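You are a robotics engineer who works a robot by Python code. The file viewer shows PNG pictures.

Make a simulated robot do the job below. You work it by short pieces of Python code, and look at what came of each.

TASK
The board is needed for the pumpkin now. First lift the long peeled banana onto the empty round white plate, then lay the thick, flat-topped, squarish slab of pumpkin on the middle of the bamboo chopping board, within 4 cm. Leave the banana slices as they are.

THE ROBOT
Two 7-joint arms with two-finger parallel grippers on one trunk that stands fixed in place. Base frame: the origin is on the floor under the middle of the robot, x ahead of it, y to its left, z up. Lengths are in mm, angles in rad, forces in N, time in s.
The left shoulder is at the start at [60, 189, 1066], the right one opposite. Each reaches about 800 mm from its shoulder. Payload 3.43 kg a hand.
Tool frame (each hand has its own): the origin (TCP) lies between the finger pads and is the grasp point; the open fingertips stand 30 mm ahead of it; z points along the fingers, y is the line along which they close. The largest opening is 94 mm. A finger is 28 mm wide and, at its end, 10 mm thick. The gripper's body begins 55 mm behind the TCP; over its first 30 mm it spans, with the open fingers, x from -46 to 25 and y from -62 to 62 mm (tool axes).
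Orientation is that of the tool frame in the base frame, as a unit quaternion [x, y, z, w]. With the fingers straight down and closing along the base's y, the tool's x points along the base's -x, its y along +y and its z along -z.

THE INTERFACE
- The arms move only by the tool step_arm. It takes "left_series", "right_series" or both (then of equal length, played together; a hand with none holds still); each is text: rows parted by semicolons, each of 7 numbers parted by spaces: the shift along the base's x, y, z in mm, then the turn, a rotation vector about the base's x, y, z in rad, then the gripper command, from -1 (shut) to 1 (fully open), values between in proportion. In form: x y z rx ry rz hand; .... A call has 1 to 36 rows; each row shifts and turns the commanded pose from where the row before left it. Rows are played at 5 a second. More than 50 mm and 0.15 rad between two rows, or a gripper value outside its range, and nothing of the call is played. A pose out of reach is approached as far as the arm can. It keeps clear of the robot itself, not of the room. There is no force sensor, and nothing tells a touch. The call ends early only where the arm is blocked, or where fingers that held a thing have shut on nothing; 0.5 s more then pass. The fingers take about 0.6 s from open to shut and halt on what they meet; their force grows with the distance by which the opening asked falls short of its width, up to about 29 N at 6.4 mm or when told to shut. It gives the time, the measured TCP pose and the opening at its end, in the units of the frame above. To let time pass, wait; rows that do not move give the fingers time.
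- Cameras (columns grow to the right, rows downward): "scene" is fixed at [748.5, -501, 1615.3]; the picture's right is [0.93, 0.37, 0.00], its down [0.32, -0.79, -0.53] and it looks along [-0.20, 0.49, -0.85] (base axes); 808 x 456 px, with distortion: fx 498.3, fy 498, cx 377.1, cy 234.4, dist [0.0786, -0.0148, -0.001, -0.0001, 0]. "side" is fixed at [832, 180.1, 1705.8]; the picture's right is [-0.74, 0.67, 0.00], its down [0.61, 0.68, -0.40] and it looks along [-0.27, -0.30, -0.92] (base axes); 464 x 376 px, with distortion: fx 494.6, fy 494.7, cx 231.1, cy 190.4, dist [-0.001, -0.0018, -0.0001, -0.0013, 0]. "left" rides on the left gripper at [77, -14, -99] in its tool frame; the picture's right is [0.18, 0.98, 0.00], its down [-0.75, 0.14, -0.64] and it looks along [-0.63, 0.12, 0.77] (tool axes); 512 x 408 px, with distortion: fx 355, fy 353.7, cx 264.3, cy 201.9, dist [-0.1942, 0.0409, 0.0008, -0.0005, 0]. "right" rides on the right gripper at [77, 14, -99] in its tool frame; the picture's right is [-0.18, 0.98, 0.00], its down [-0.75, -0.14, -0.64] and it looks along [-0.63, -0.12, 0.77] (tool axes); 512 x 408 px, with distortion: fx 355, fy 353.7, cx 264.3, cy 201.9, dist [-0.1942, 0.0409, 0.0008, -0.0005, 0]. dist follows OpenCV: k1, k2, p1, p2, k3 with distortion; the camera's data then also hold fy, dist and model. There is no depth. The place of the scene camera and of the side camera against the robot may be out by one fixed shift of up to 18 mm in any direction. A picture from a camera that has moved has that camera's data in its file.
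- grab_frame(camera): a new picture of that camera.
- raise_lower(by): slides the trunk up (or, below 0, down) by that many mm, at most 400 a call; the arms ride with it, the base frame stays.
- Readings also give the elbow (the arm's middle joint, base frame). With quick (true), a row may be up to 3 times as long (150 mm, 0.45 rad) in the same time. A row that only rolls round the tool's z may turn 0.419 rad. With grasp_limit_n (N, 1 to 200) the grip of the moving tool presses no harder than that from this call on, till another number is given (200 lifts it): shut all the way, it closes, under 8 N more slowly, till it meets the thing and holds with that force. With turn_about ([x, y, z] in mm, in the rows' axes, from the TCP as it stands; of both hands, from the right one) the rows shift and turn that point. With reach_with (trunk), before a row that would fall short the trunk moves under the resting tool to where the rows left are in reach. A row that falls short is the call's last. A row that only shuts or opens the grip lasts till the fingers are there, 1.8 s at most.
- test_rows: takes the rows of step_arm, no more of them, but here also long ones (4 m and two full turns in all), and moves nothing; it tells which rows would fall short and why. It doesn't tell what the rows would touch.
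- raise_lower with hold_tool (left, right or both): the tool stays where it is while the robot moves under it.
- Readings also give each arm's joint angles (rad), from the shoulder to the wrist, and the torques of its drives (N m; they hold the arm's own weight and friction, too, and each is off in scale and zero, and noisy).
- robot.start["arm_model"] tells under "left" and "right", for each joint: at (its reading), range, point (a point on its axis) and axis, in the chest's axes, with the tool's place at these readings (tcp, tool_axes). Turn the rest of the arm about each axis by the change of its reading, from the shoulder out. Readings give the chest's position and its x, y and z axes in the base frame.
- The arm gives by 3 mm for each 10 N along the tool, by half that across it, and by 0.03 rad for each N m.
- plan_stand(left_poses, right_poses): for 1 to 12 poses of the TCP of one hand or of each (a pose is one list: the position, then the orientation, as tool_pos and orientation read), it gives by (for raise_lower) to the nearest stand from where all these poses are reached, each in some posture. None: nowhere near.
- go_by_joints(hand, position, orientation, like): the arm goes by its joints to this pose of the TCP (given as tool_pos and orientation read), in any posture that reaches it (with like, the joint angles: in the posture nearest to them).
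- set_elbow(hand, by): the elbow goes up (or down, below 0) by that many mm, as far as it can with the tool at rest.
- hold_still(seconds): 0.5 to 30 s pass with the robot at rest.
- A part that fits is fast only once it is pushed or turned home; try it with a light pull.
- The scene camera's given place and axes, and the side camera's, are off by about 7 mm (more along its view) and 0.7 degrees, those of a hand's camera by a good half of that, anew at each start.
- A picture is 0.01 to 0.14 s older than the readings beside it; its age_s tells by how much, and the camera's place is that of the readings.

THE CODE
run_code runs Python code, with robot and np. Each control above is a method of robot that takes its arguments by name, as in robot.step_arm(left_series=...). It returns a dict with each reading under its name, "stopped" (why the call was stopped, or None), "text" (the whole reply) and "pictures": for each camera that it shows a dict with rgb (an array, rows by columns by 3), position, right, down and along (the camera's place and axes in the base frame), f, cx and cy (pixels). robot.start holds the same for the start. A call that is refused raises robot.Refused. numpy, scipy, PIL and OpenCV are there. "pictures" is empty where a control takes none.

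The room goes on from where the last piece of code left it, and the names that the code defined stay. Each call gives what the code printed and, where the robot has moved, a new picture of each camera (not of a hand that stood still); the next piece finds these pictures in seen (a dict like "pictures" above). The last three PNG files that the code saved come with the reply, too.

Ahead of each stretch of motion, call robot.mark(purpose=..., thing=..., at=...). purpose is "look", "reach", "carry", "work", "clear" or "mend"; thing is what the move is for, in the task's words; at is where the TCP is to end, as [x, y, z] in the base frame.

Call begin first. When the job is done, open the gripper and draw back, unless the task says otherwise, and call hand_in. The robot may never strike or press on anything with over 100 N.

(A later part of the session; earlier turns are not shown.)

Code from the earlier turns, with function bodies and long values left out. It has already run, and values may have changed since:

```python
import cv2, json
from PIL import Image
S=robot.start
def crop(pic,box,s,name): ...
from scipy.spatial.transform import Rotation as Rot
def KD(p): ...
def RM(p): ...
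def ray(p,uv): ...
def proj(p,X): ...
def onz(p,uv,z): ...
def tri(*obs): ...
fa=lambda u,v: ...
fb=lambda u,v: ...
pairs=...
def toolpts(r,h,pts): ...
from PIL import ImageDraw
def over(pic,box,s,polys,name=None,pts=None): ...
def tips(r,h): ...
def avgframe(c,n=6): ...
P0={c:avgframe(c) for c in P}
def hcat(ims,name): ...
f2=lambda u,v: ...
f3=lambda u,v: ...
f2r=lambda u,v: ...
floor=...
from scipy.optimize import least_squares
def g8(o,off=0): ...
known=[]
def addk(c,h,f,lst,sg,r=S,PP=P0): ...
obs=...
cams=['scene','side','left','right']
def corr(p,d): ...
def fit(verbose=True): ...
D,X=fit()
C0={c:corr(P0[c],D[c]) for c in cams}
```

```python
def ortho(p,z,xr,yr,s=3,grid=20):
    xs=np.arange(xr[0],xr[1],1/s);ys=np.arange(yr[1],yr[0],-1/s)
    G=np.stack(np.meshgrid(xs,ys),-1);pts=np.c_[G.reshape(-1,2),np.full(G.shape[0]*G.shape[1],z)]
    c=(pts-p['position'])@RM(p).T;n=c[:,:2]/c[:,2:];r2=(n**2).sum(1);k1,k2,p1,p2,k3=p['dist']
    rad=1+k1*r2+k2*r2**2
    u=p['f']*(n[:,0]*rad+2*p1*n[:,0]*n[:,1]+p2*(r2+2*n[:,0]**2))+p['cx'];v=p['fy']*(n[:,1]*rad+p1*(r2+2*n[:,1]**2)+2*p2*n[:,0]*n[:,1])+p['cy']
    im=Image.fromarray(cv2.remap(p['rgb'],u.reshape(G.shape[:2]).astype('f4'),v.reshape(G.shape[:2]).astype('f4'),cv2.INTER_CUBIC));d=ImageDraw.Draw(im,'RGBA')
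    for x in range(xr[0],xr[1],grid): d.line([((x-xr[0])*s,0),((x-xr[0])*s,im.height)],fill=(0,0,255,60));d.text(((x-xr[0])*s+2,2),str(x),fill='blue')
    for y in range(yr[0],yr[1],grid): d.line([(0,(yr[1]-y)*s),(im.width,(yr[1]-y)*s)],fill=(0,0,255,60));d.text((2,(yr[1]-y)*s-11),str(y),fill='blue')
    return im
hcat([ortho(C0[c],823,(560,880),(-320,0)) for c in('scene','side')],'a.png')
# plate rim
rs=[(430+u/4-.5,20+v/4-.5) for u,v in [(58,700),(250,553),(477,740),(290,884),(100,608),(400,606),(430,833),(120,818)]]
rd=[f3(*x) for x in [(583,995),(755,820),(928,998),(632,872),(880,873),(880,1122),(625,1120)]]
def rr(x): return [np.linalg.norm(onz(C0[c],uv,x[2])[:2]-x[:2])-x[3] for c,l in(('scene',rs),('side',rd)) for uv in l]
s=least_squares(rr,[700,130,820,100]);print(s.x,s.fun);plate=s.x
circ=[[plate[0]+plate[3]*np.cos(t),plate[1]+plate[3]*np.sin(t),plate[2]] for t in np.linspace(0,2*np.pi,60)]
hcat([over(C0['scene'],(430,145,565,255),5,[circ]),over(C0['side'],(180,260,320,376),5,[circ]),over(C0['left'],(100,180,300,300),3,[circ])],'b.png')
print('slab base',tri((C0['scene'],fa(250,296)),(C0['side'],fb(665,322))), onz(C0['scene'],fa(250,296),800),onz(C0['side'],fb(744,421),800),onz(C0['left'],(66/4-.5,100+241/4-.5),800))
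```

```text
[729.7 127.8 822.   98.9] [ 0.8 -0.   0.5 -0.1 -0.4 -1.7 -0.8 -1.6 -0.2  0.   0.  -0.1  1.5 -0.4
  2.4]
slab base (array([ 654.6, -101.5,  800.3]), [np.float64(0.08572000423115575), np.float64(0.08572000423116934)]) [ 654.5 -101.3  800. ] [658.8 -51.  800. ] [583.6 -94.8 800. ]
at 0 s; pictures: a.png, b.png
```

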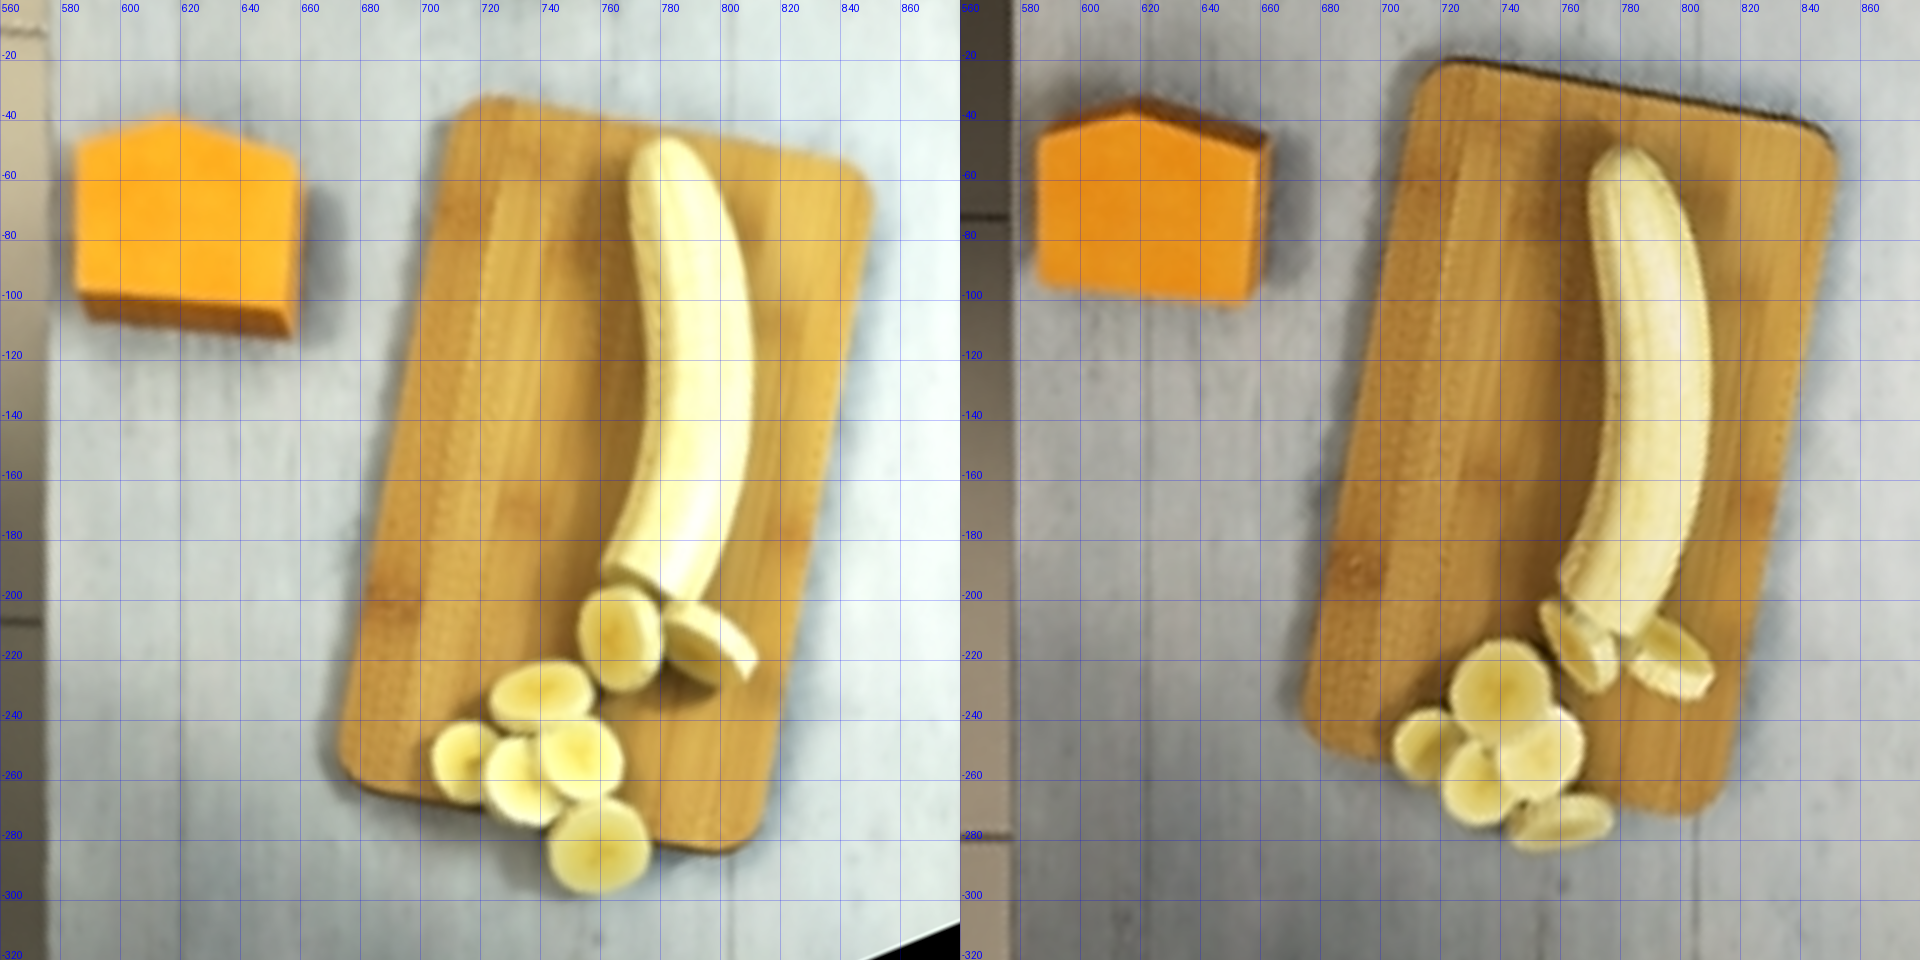

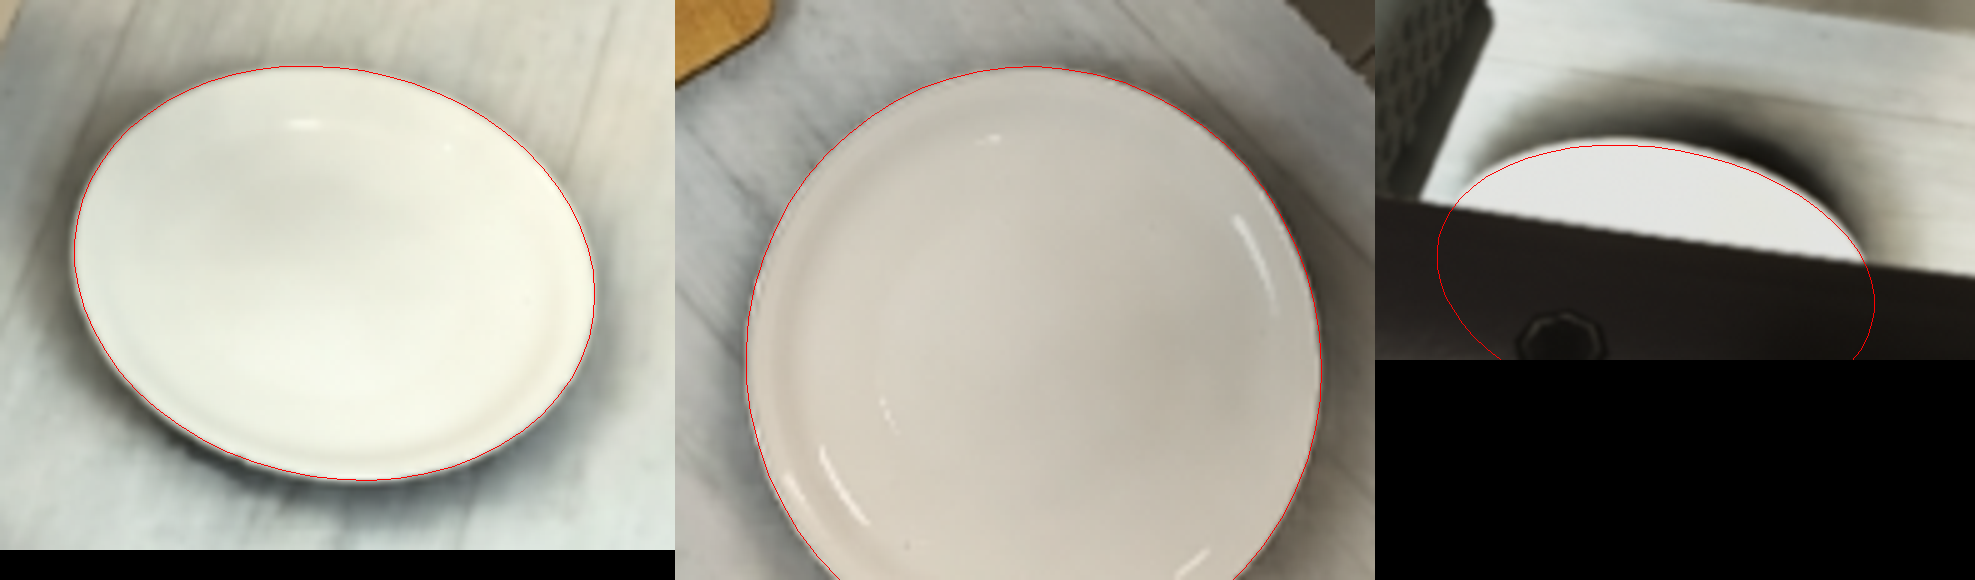

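```python
R0=Rot.from_quat([0,1,0,0])
def ori(tilt,az,roll):
    return Rot.from_euler('z',az,degrees=True)*Rot.from_euler('y',-tilt,degrees=True)*Rot.from_euler('z',roll,degrees=True)*R0
B=np.array([792.5,-128,825.])
np.set_printoptions(precision=3,suppress=True)
print(ori(38,0,-90).as_matrix().T)
p0=np.array(S['right_tool_pos']);q0=Rot.from_quat(S['right_orientation'])
for roll in(-90,90):
  for t in(34,36,38,40,42,45,48):
    R=ori(t,0,roll);p=B-R.apply([0,0,30])
    a=robot.plan_stand(right_poses=[list(p)+list(R.as_quat())])
    row=' '.join('%.4f'%v for v in list(p-p0)+list((R*q0.inv()).as_rotvec())+[0])
    b=robot.test_rows(right_series=row)
    print(roll,t,p,a['text'],'|',b['text'])
```

```text
[[ 0.     1.    -0.   ]
 [ 0.788  0.     0.616]
 [ 0.616 -0.    -0.788]]
-90 34 [ 775.724 -128.     849.871] by: None | right hand would fall short: row 1 (row 1: the arm is stretched; short by 14.0 mm and 0.052 rad; no clear posture reaches the last pose from here; it does with the tool turned by [0.0, -0.524, 0.0] rad about the base axes; with reach_with the robot looks for a place from which the rows are in reach)
-90 36 [ 774.866 -128.     849.271] by: None | right hand would fall short: row 1 (row 1: the arm is stretched; short by 6.0 mm and 0.017 rad; no clear posture reaches the last pose from here; it does with the tool turned by [0.0, -0.524, 0.0] rad about the base axes; with reach_with the robot looks for a place from which the rows are in reach)
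-90 38 [ 774.03 -128.    848.64] by: None | every row is in reach
-90 40 [ 773.216 -128.     847.981] by: None | every row is in reach
-90 42 [ 772.426 -128.     847.294] by: None | every row is in reach
-90 45 [ 771.287 -128.     846.213] by: None | every row is in reach
-90 48 [ 770.206 -128.     845.074] by: -100.0 | every row is in reach
90 34 [ 775.724 -128.     849.871] by: None | right hand would fall short: row 1 (row 1: the arm is stretched; short by 15.0 mm and 0.052 rad; no clear posture reaches the last pose from here; it does with the tool turned by [0.0, -0.524, 0.0] rad about the base axes; with reach_with the robot looks for a place from which the rows are in reach)
90 36 [ 774.866 -128.     849.271] by: None | right hand would fall short: row 1 (row 1: the arm is stretched; short by 6.0 mm and 0.017 rad; no clear posture reaches the last pose from here; it does with the tool turned by [0.0, -0.524, 0.0] rad about the base axes; with reach_with the robot looks for a place from which the rows are in reach)
90 38 [ 774.03 -128.    848.64] by: None | every row is in reach
90 40 [ 773.216 -128.     847.981] by: None | every row is in reach
90 42 [ 772.426 -128.     847.294] by: None | every row is in reach
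90 45 [ 771.287 -128.     846.213] by: None | every row is in reach
90 48 [ 770.206 -128.     845.074] by: -100.0 | every row is in reach
at 0 s; pictures: scene, side
```

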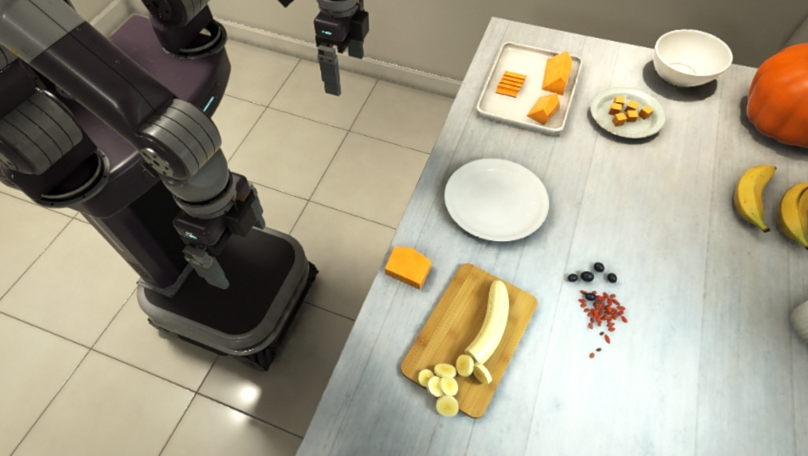

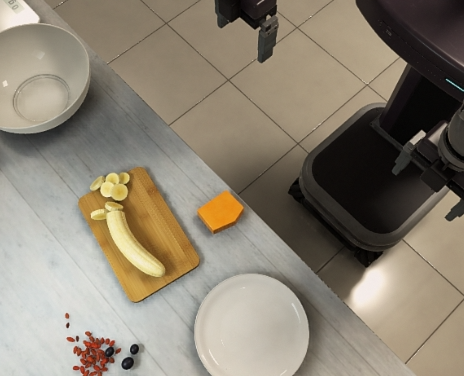

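```python
from scipy.spatial.transform import Slerp
np.set_printoptions(precision=1,suppress=True)
cmd={'p':p0.copy(),'R':q0,'w':94.}
gw=lambda w:float(np.clip(w/47-1,-1,1))
def ease(n,a=.25):
    t=(np.arange(n)+.5)/n;v=np.minimum(1,np.minimum(t,1-t)/a);return np.cumsum(v)/v.sum()
def bez(pts,s):
    pts=[np.array(x,float) for x in pts]
    while len(pts)>1: pts=[(1-s)*a+s*b for a,b in zip(pts,pts[1:])]
    return pts[0]
def rows_of(poses):
    p,R=cmd['p'],cmd['R'];out=[]
    for q,Q,w in poses:
        out.append(' '.join('%.5f'%v for v in list(q-p)+list((Q*R.inv()).as_rotvec())+[gw(w)]));p,R=q,Q
    return '; '.join(out)
def play(poses,**k):
    global last
    last=robot.step_arm(right_series=rows_of(poses),**k)
    cmd['p'],cmd['R'],cmd['w']=poses[-1]
    print(last['text']);print('err',np.array(last['right_tool_pos'])-cmd['p'],np.degrees((Rot.from_quat(last['right_orientation'])*cmd['R'].inv()).as_rotvec()))
    return last
def curve(pts,R,w,n,a=.25):
    sl=Slerp([0,1],Rot.concatenate([cmd['R'],R]))
    return [(bez([cmd['p']]+list(pts),s),sl(min(s,1)),cmd['w']+(w-cmd['w'])*s) for s in ease(n,a)]
RB=ori(39,0,-90);zB=RB.apply([0,0,1]);B=np.array([792.5,-129,825.])
pre=B-zB*(30+50)
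ps=curve([pre-zB*110,pre],RB,52,17)
t=robot.test_rows(right_series=rows_of(ps))['text'];print(t,pre)
if 'every row' in t:
    robot.mark(purpose='reach',thing='long peeled banana',at=[float(v) for v in pre])
    r1=play(ps)
```

```text
every row is in reach [ 742.2 -129.   887.2]
time_s: 4.5
left_tool_pos: [403.1, 171.2, 1020.7]
left_orientation: [0.001, 1.0, 0.0, -0.001]
left_grip_width: 94.0
left_joint angles: [-0.051, 0.077, 0.304, 1.824, 0.0, 0.937, 0.051]
left_joint torques: [0.48, -8.85, -7.9, -4.6, -0.01, 0.09, -0.07]
left_elbow: [162.6, 185.5, 1357.3]
right_tool_pos: [741.6, -129.8, 889.3]
right_orientation: [0.665, 0.667, 0.234, 0.239]
right_grip_width: 53.8
right_joint angles: [-0.108, 1.087, 0.168, 0.846, -0.201, 0.367, 1.836]
right_joint torques: [0.36, -18.5, -11.63, -5.73, 0.07, -0.73, -0.11]
right_elbow: [361.4, -153.7, 1156.0]
right joints allow a turn about the tool's z of: [1.222, -4.887]
trunk travel left (down, up): [-638.0, 352.0]
chest position: [0.8, 1.0, 1066.3]
chest axes: [[1.0, 0.0, -0.0021], [0.0, 1.0, -0.0002], [0.0021, 0.0002, 1.0]]
err [-0.6 -0.8  2.1] [-0.4 -0.1  0. ]
at 4 s; pictures: scene, right, side
```

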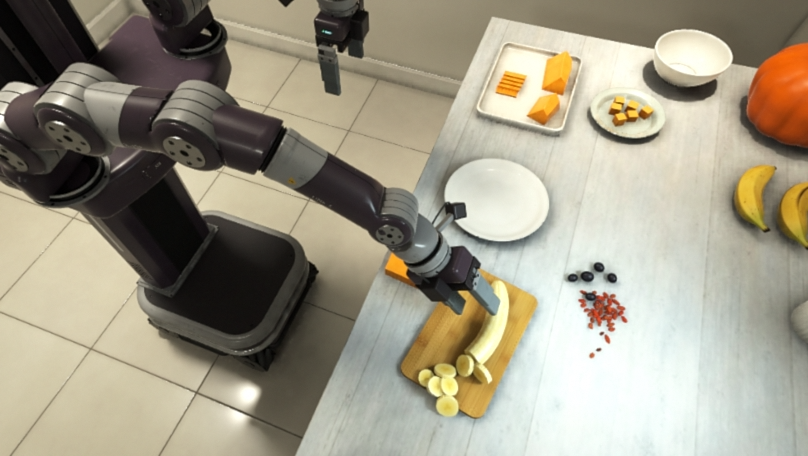

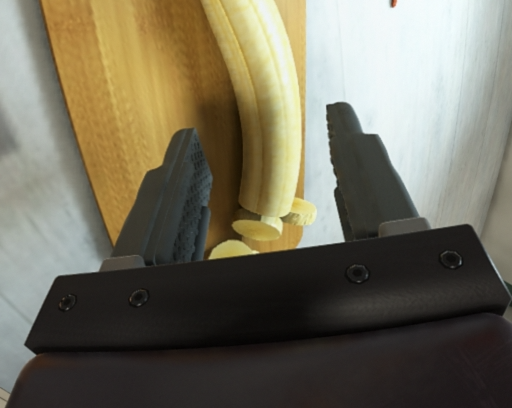

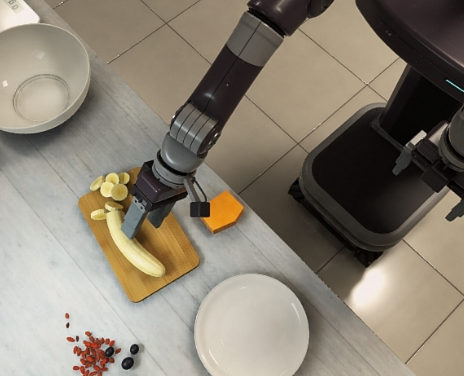

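```python
P1={c:avgframe(c,4) for c in('scene','side','right')};C1={c:corr(P1[c],D[c]) for c in P1}
T=tips(r1,'right')
def ring(c,r): return [[c[0]+r*np.cos(t),c[1],c[2]+r*np.sin(t)] for t in np.linspace(0,2*np.pi,40)]
rings=[ring([792.5,-129,825],17.3),ring([790.5,-100,825],17),ring([789,-160,825],17.5)]
hcat([over(C1['scene'],(420,250,530,350),8,T),over(C1['side'],(90,170,200,270),8,T)],'a.png')
over(C1['right'],(20,0,440,290),3,T+rings,'b.png')
hcat([ortho(p,808,(660,860),(-300,0)) for p in(C0['scene'],C0['side'],C1['right'])],'c.png')
```

```text
at 4 s; pictures: a.png, b.png, c.png
```

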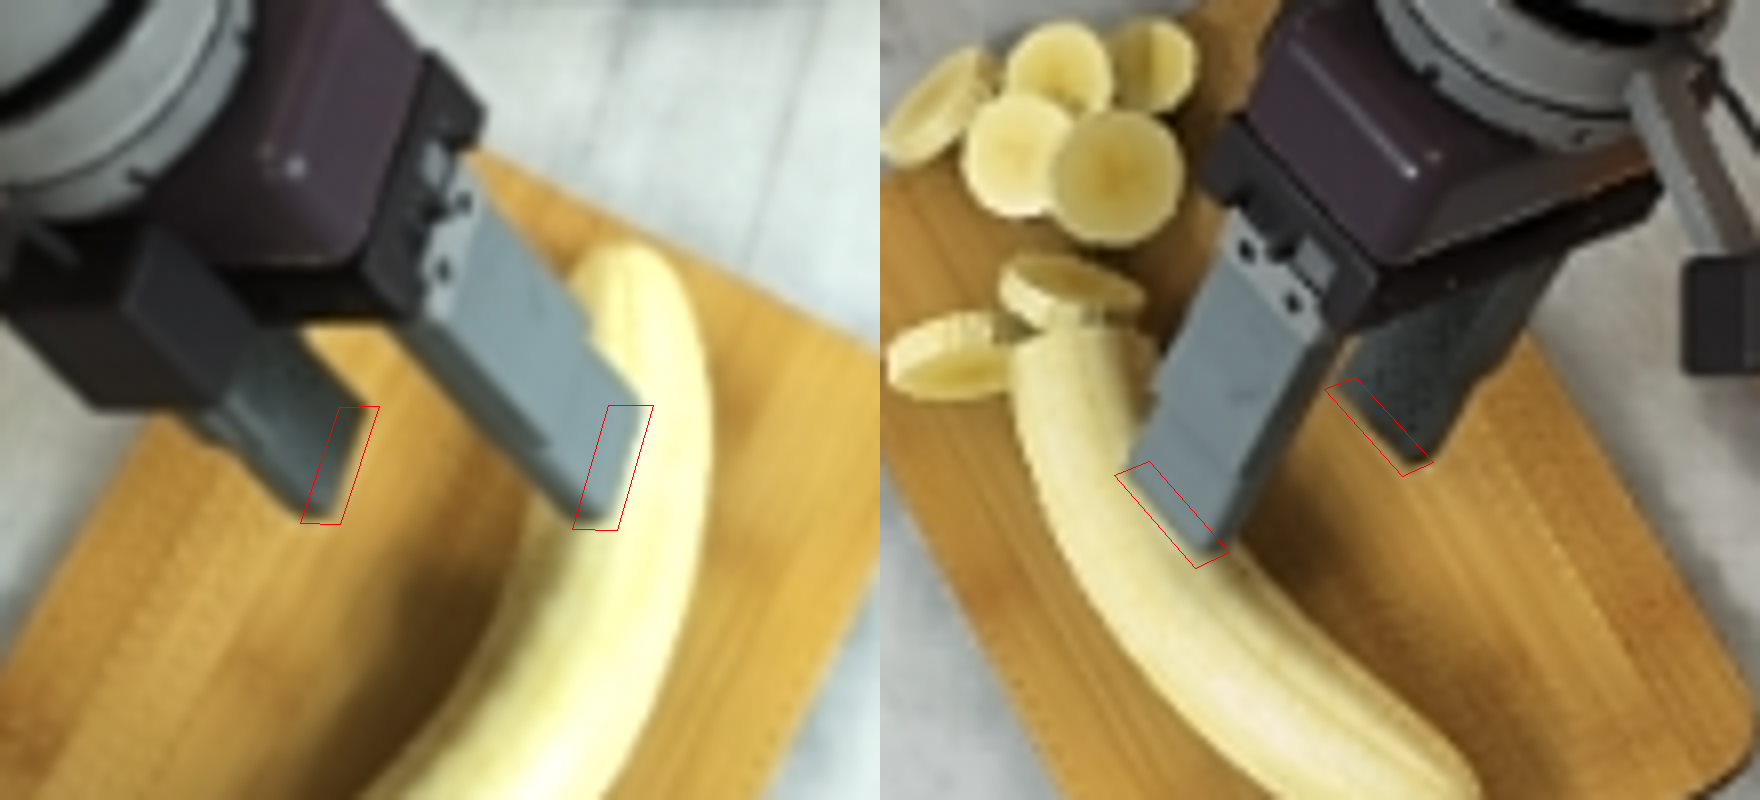

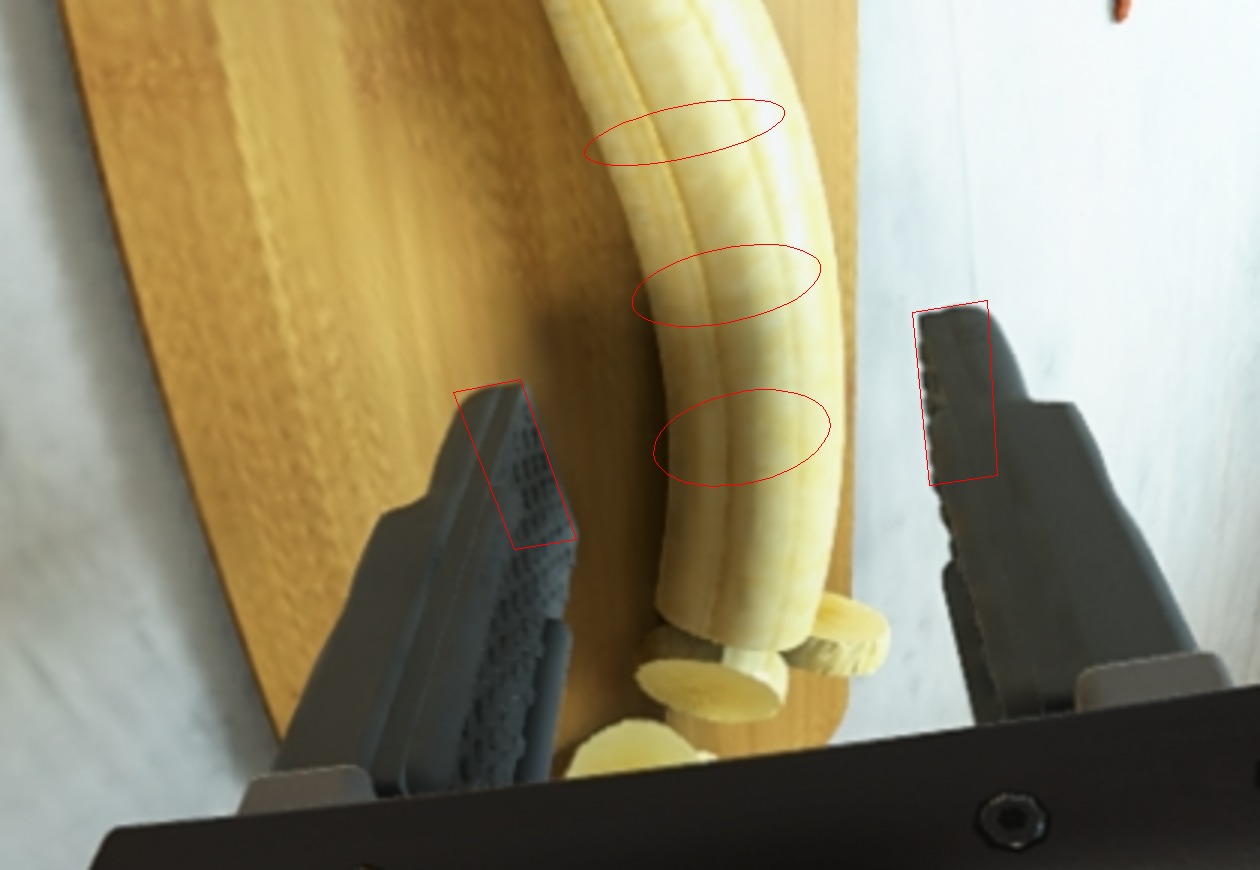

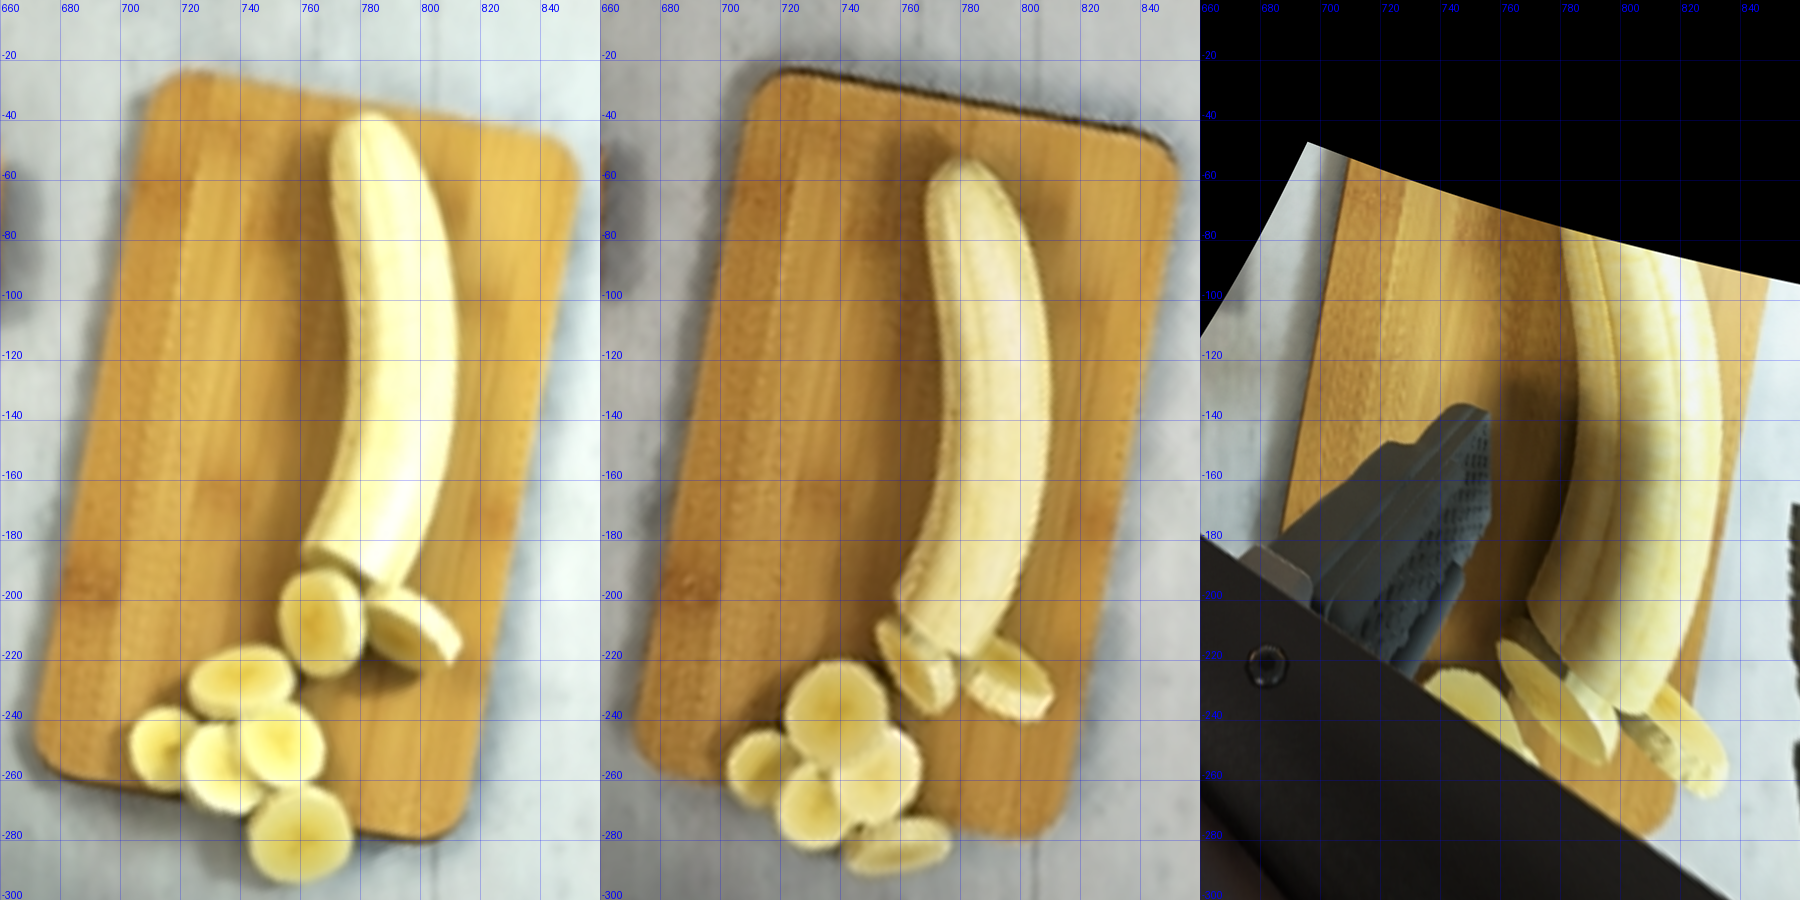

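```python
from scipy.ndimage import map_coordinates,gaussian_filter1d
def edge(p,y,x0,z,hw=7,slope=0):
    xs=np.arange(x0-hw,x0+hw,.1);prof=0
    for dy in(-2,-1,0,1,2):
        uv=proj(p,np.c_[xs+slope*dy,np.full(len(xs),y+dy),np.full(len(xs),z)])
        prof=prof+map_coordinates(p['rgb'][:,:,2].astype(float),[uv[:,1],uv[:,0]],order=3)
    g=np.abs(gaussian_filter1d(prof,3,order=1,mode='nearest'));return xs[g.argmax()]
for y in(-90,-110,-130,-150,-170):
    print(y)
    for n,p in(('scene',C0['scene']),('side',C0['side']),('right',C1['right'])):
        a=edge(p,y,698+(y+100)*.18,808,slope=.18);b=edge(p,y,846+(y+100)*.18,808,slope=.18)
        print('  ',n,np.array([a,b,b-a]))
print(C1['right']['position'])
# banana silhouettes
for y in(-110,-130,-150):
    for n,p in(('scene',C0['scene']),('side',C0['side']),('right',C1['right'])):
        a=edge(p,y,775,825);b=edge(p,y,810 if n!='right' else 817,825)
        print(y,n,np.array([a,b]))
hcat([ortho(p,800,(840,1000),(-240,-40),4) for p in(C0['scene'],C0['side'],C1['right'])],'c.png')
```

```text
-90
   scene [693.5 847.  153.5]
   side [697.4 846.7 149.3]
   right [702.1 846.8 144.7]
-110
   scene [689.7 842.5 152.8]
   side [693.1 842.7 149.6]
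   right [698.4 846.5 148.1]
-130
   scene [686.2 838.7 152.5]
   side [690.2 841.4 151.2]
   right [694.7 842.8 148.1]
-150
   scene [685.7 835.5 149.8]
   side [686.1 834.6 148.5]
   right [691.  839.4 148.4]
-170
   scene [682.5 832.5 150. ]
   side [687.5 832.7 145.2]
   right [687.3 831.8 144.5]
[689.4 -53.5 975.8]
-110 scene [774.8 809.9]
-110 side [774.6 809.6]
-110 right [775.9 817.6]
-130 scene [775.2 810.5]
-130 side [775.3 810. ]
-130 right [776.1 819.2]
-150 scene [773.4 809.2]
-150 side [773.3 808.8]
-150 right [773.6 822.1]
at 4 s; pictures: c.png
```

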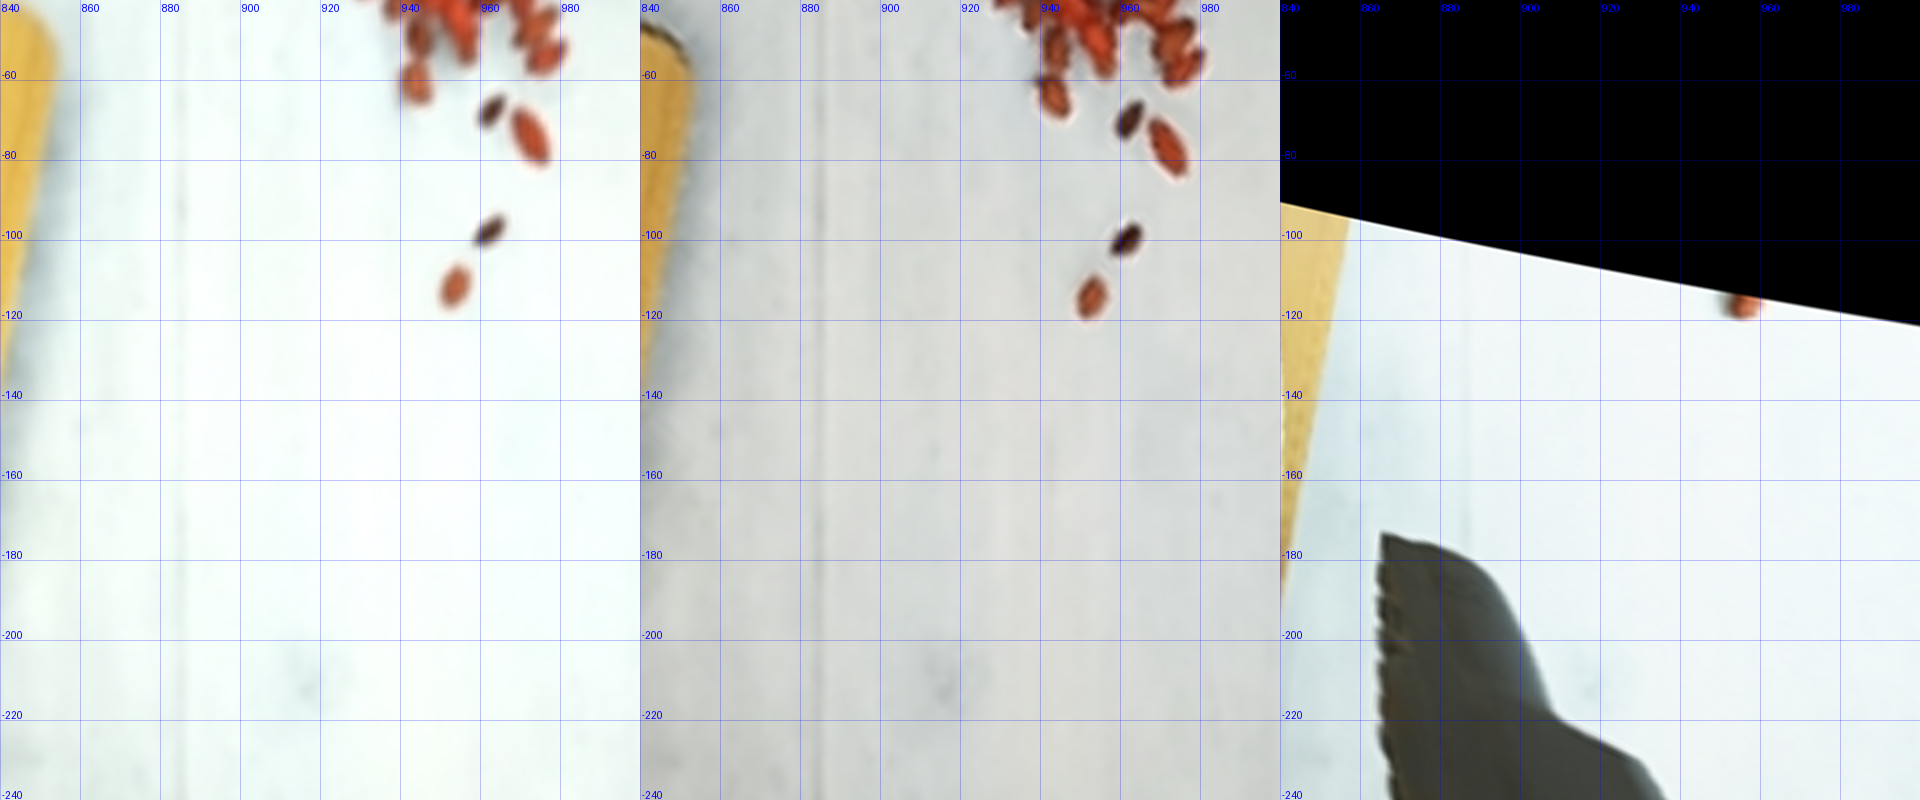

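```python
B=np.array([794.7,-129.5,827.1]);RB=ori(40.5,0,-90);zB=RB.apply([0,0,1])
off=np.array([-.4,-.5,1.3])
tg=B-zB*(30+7)-off
ps=curve([tg],RB,45,6,.35)
t=robot.test_rows(right_series=rows_of(ps+[(B-zB*28-off,RB,35)]))['text'];print(t,tg)
if 'every row' in t:
    robot.mark(purpose='reach',thing='long peeled banana',at=[float(v) for v in B-zB*29])
    r2=play(ps)
    P2={c:avgframe(c,3) for c in('scene','side','right')};C2={c:corr(P2[c],D[c]) for c in P2}
    T=tips(r2,'right');print(T)
    over(C2['right'],(20,0,440,290),3,T+[ring(B,17.3)],'b.png')
    hcat([over(C2['scene'],(430,270,530,370),8,[]),over(C2['side'],(90,180,200,280),8,[])],'a.png')
```

```text
every row is in reach [ 771.1 -129.   853.9]
time_s: 5.9
left_tool_pos: [403.2, 171.1, 1020.7]
left_orientation: [0.001, 1.0, 0.0, -0.001]
left_grip_width: 94.0
left_joint angles: [-0.051, 0.075, 0.304, 1.826, 0.0, 0.937, 0.051]
left_joint torques: [0.63, -8.53, -8.09, -5.02, -0.04, 0.08, -0.03]
left_elbow: [162.6, 185.5, 1357.3]
right_tool_pos: [772.0, -128.4, 856.8]
right_orientation: [0.662, 0.666, 0.241, 0.244]
right_grip_width: 47.0
right_joint angles: [-0.105, 1.377, 0.028, 0.572, -0.155, 0.469, 1.785]
right_joint torques: [0.3, -20.03, -11.86, -6.11, -0.1, -0.83, -0.04]
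right_elbow: [376.7, -154.9, 1085.9]
right joints allow a turn about the tool's z of: [1.222, -4.712]
trunk travel left (down, up): [-638.0, 352.0]
chest position: [1.0, 0.9, 1066.3]
chest axes: [[1.0, 0.0, -0.0023], [0.0, 1.0, -0.0001], [0.0023, 0.0001, 1.0]]
err [0.9 0.6 2.9] [-0.3  0.4  0.2]
[array([[ 809.4, -142.3,  849.1],
       [ 809.2, -114.3,  848.9],
       [ 816.9, -114.2,  855.4],
       [ 817. , -142.2,  855.5]]), array([[ 773.4, -142.6,  818.8],
       [ 773.3, -114.6,  818.6],
       [ 765.7, -114.7,  812.2],
       [ 765.8, -142.7,  812.4]])]
at 6 s; pictures: scene, right, side, b.png, a.png
```

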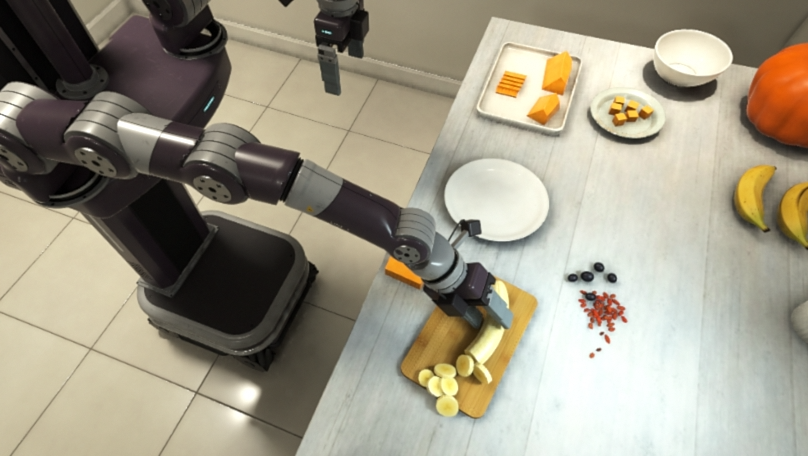

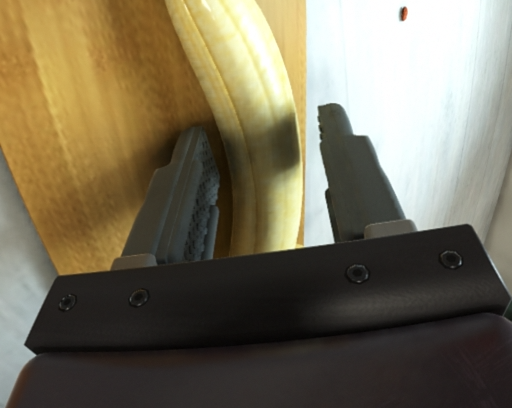

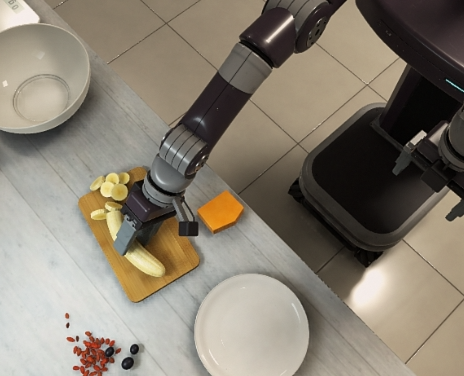

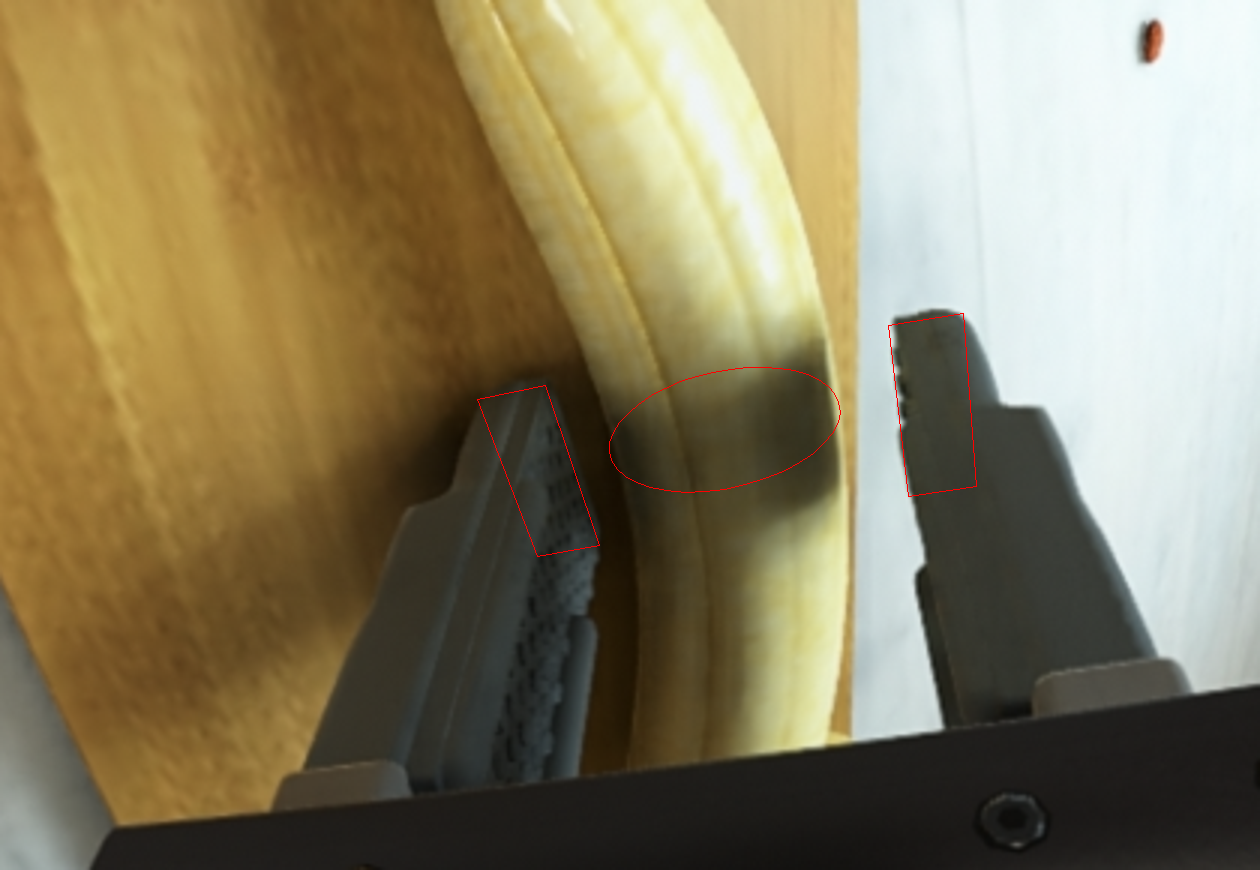

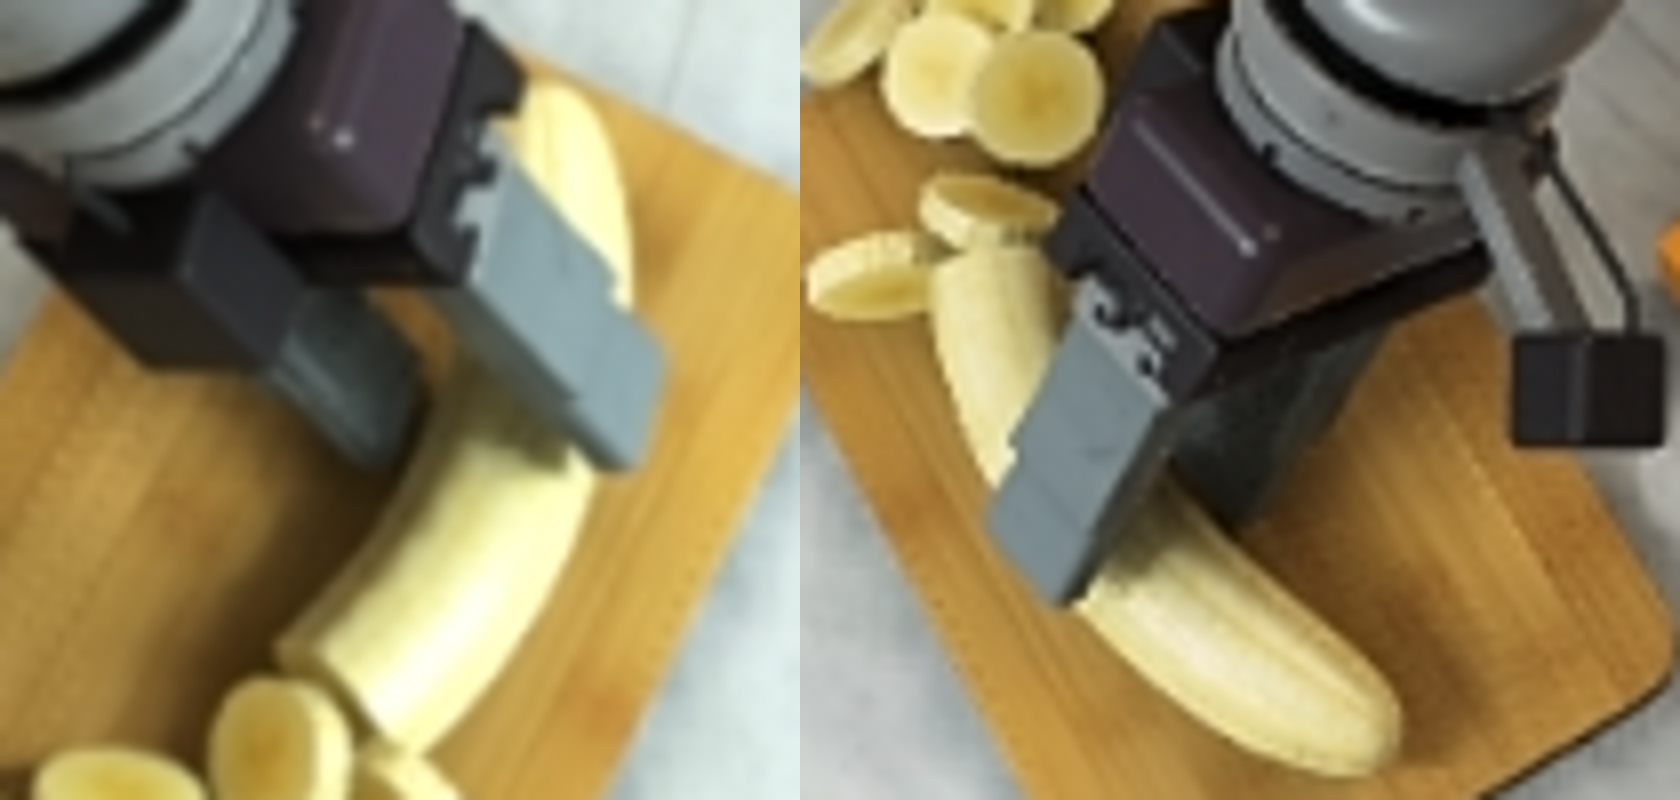

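```python
yB=RB.apply([0,1,0]);c=cmd['p'].copy()
ps=[(c+zB*1.5,RB,40),(c+zB*4.5-yB*.8,RB,36),(c+zB*7.2-yB*1.6,RB,36),(c+zB*8.5-yB*2,RB,36),(c+zB*8.5-yB*2,RB,0)]
t=robot.test_rows(right_series=rows_of(ps))['text'];print(t)
if 'every row' in t:
    robot.mark(purpose='reach',thing='long peeled banana',at=[float(v) for v in ps[-1][0]])
    r3=play(ps,grasp_limit_n=10)
    P3={c:avgframe(c,3) for c in('scene','side','right')};C3={c:corr(P3[c],D[c]) for c in P3}
    T=tips(r3,'right');print(T)
    over(C3['right'],(20,0,440,290),3,T+[ring(B,17.3)],'b.png')
    hcat([over(C3['scene'],(410,270,540,420),6,[]),over(C3['side'],(70,160,200,310),6,[])],'a.png')
```

```text
every row is in reach
time_s: 8.0
left_tool_pos: [402.9, 171.3, 1020.8]
left_orientation: [0.001, 1.0, 0.0, -0.001]
left_grip_width: 94.0
left_joint angles: [-0.051, 0.077, 0.304, 1.824, 0.0, 0.937, 0.051]
left_joint torques: [0.32, -9.25, -8.0, -4.31, -0.06, 0.08, -0.02]
left_elbow: [162.6, 185.5, 1357.3]
right_tool_pos: [775.8, -129.2, 849.3]
right_orientation: [0.663, 0.664, 0.242, 0.246]
right_grip_width: 32.4
right_joint angles: [-0.103, 1.443, -0.012, 0.511, -0.147, 0.501, 1.773]
right_joint torques: [0.27, -17.97, -11.03, -5.77, 0.0, -0.63, -0.09]
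right_elbow: [377.4, -153.1, 1073.7]
right joints allow a turn about the tool's z of: [1.222, -4.712]
trunk travel left (down, up): [-638.0, 352.0]
chest position: [0.5, 1.1, 1066.3]
chest axes: [[1.0, 0.0001, -0.0018], [-0.0001, 1.0, -0.0002], [0.0018, 0.0002, 1.0]]
err [ 0.7 -0.2  3.1] [-0.3  0.1 -0. ]
[array([[ 807.6, -143.3,  837. ],
       [ 807.6, -115.3,  836.9],
       [ 815.2, -115.3,  843.3],
       [ 815.2, -143.3,  843.5]]), array([[ 782.9, -143.4,  816. ],
       [ 782.9, -115.4,  815.9],
       [ 775.3, -115.4,  809.4],
       [ 775.3, -143.4,  809.6]])]
at 8 s; pictures: scene, right, side, b.png, a.png
```

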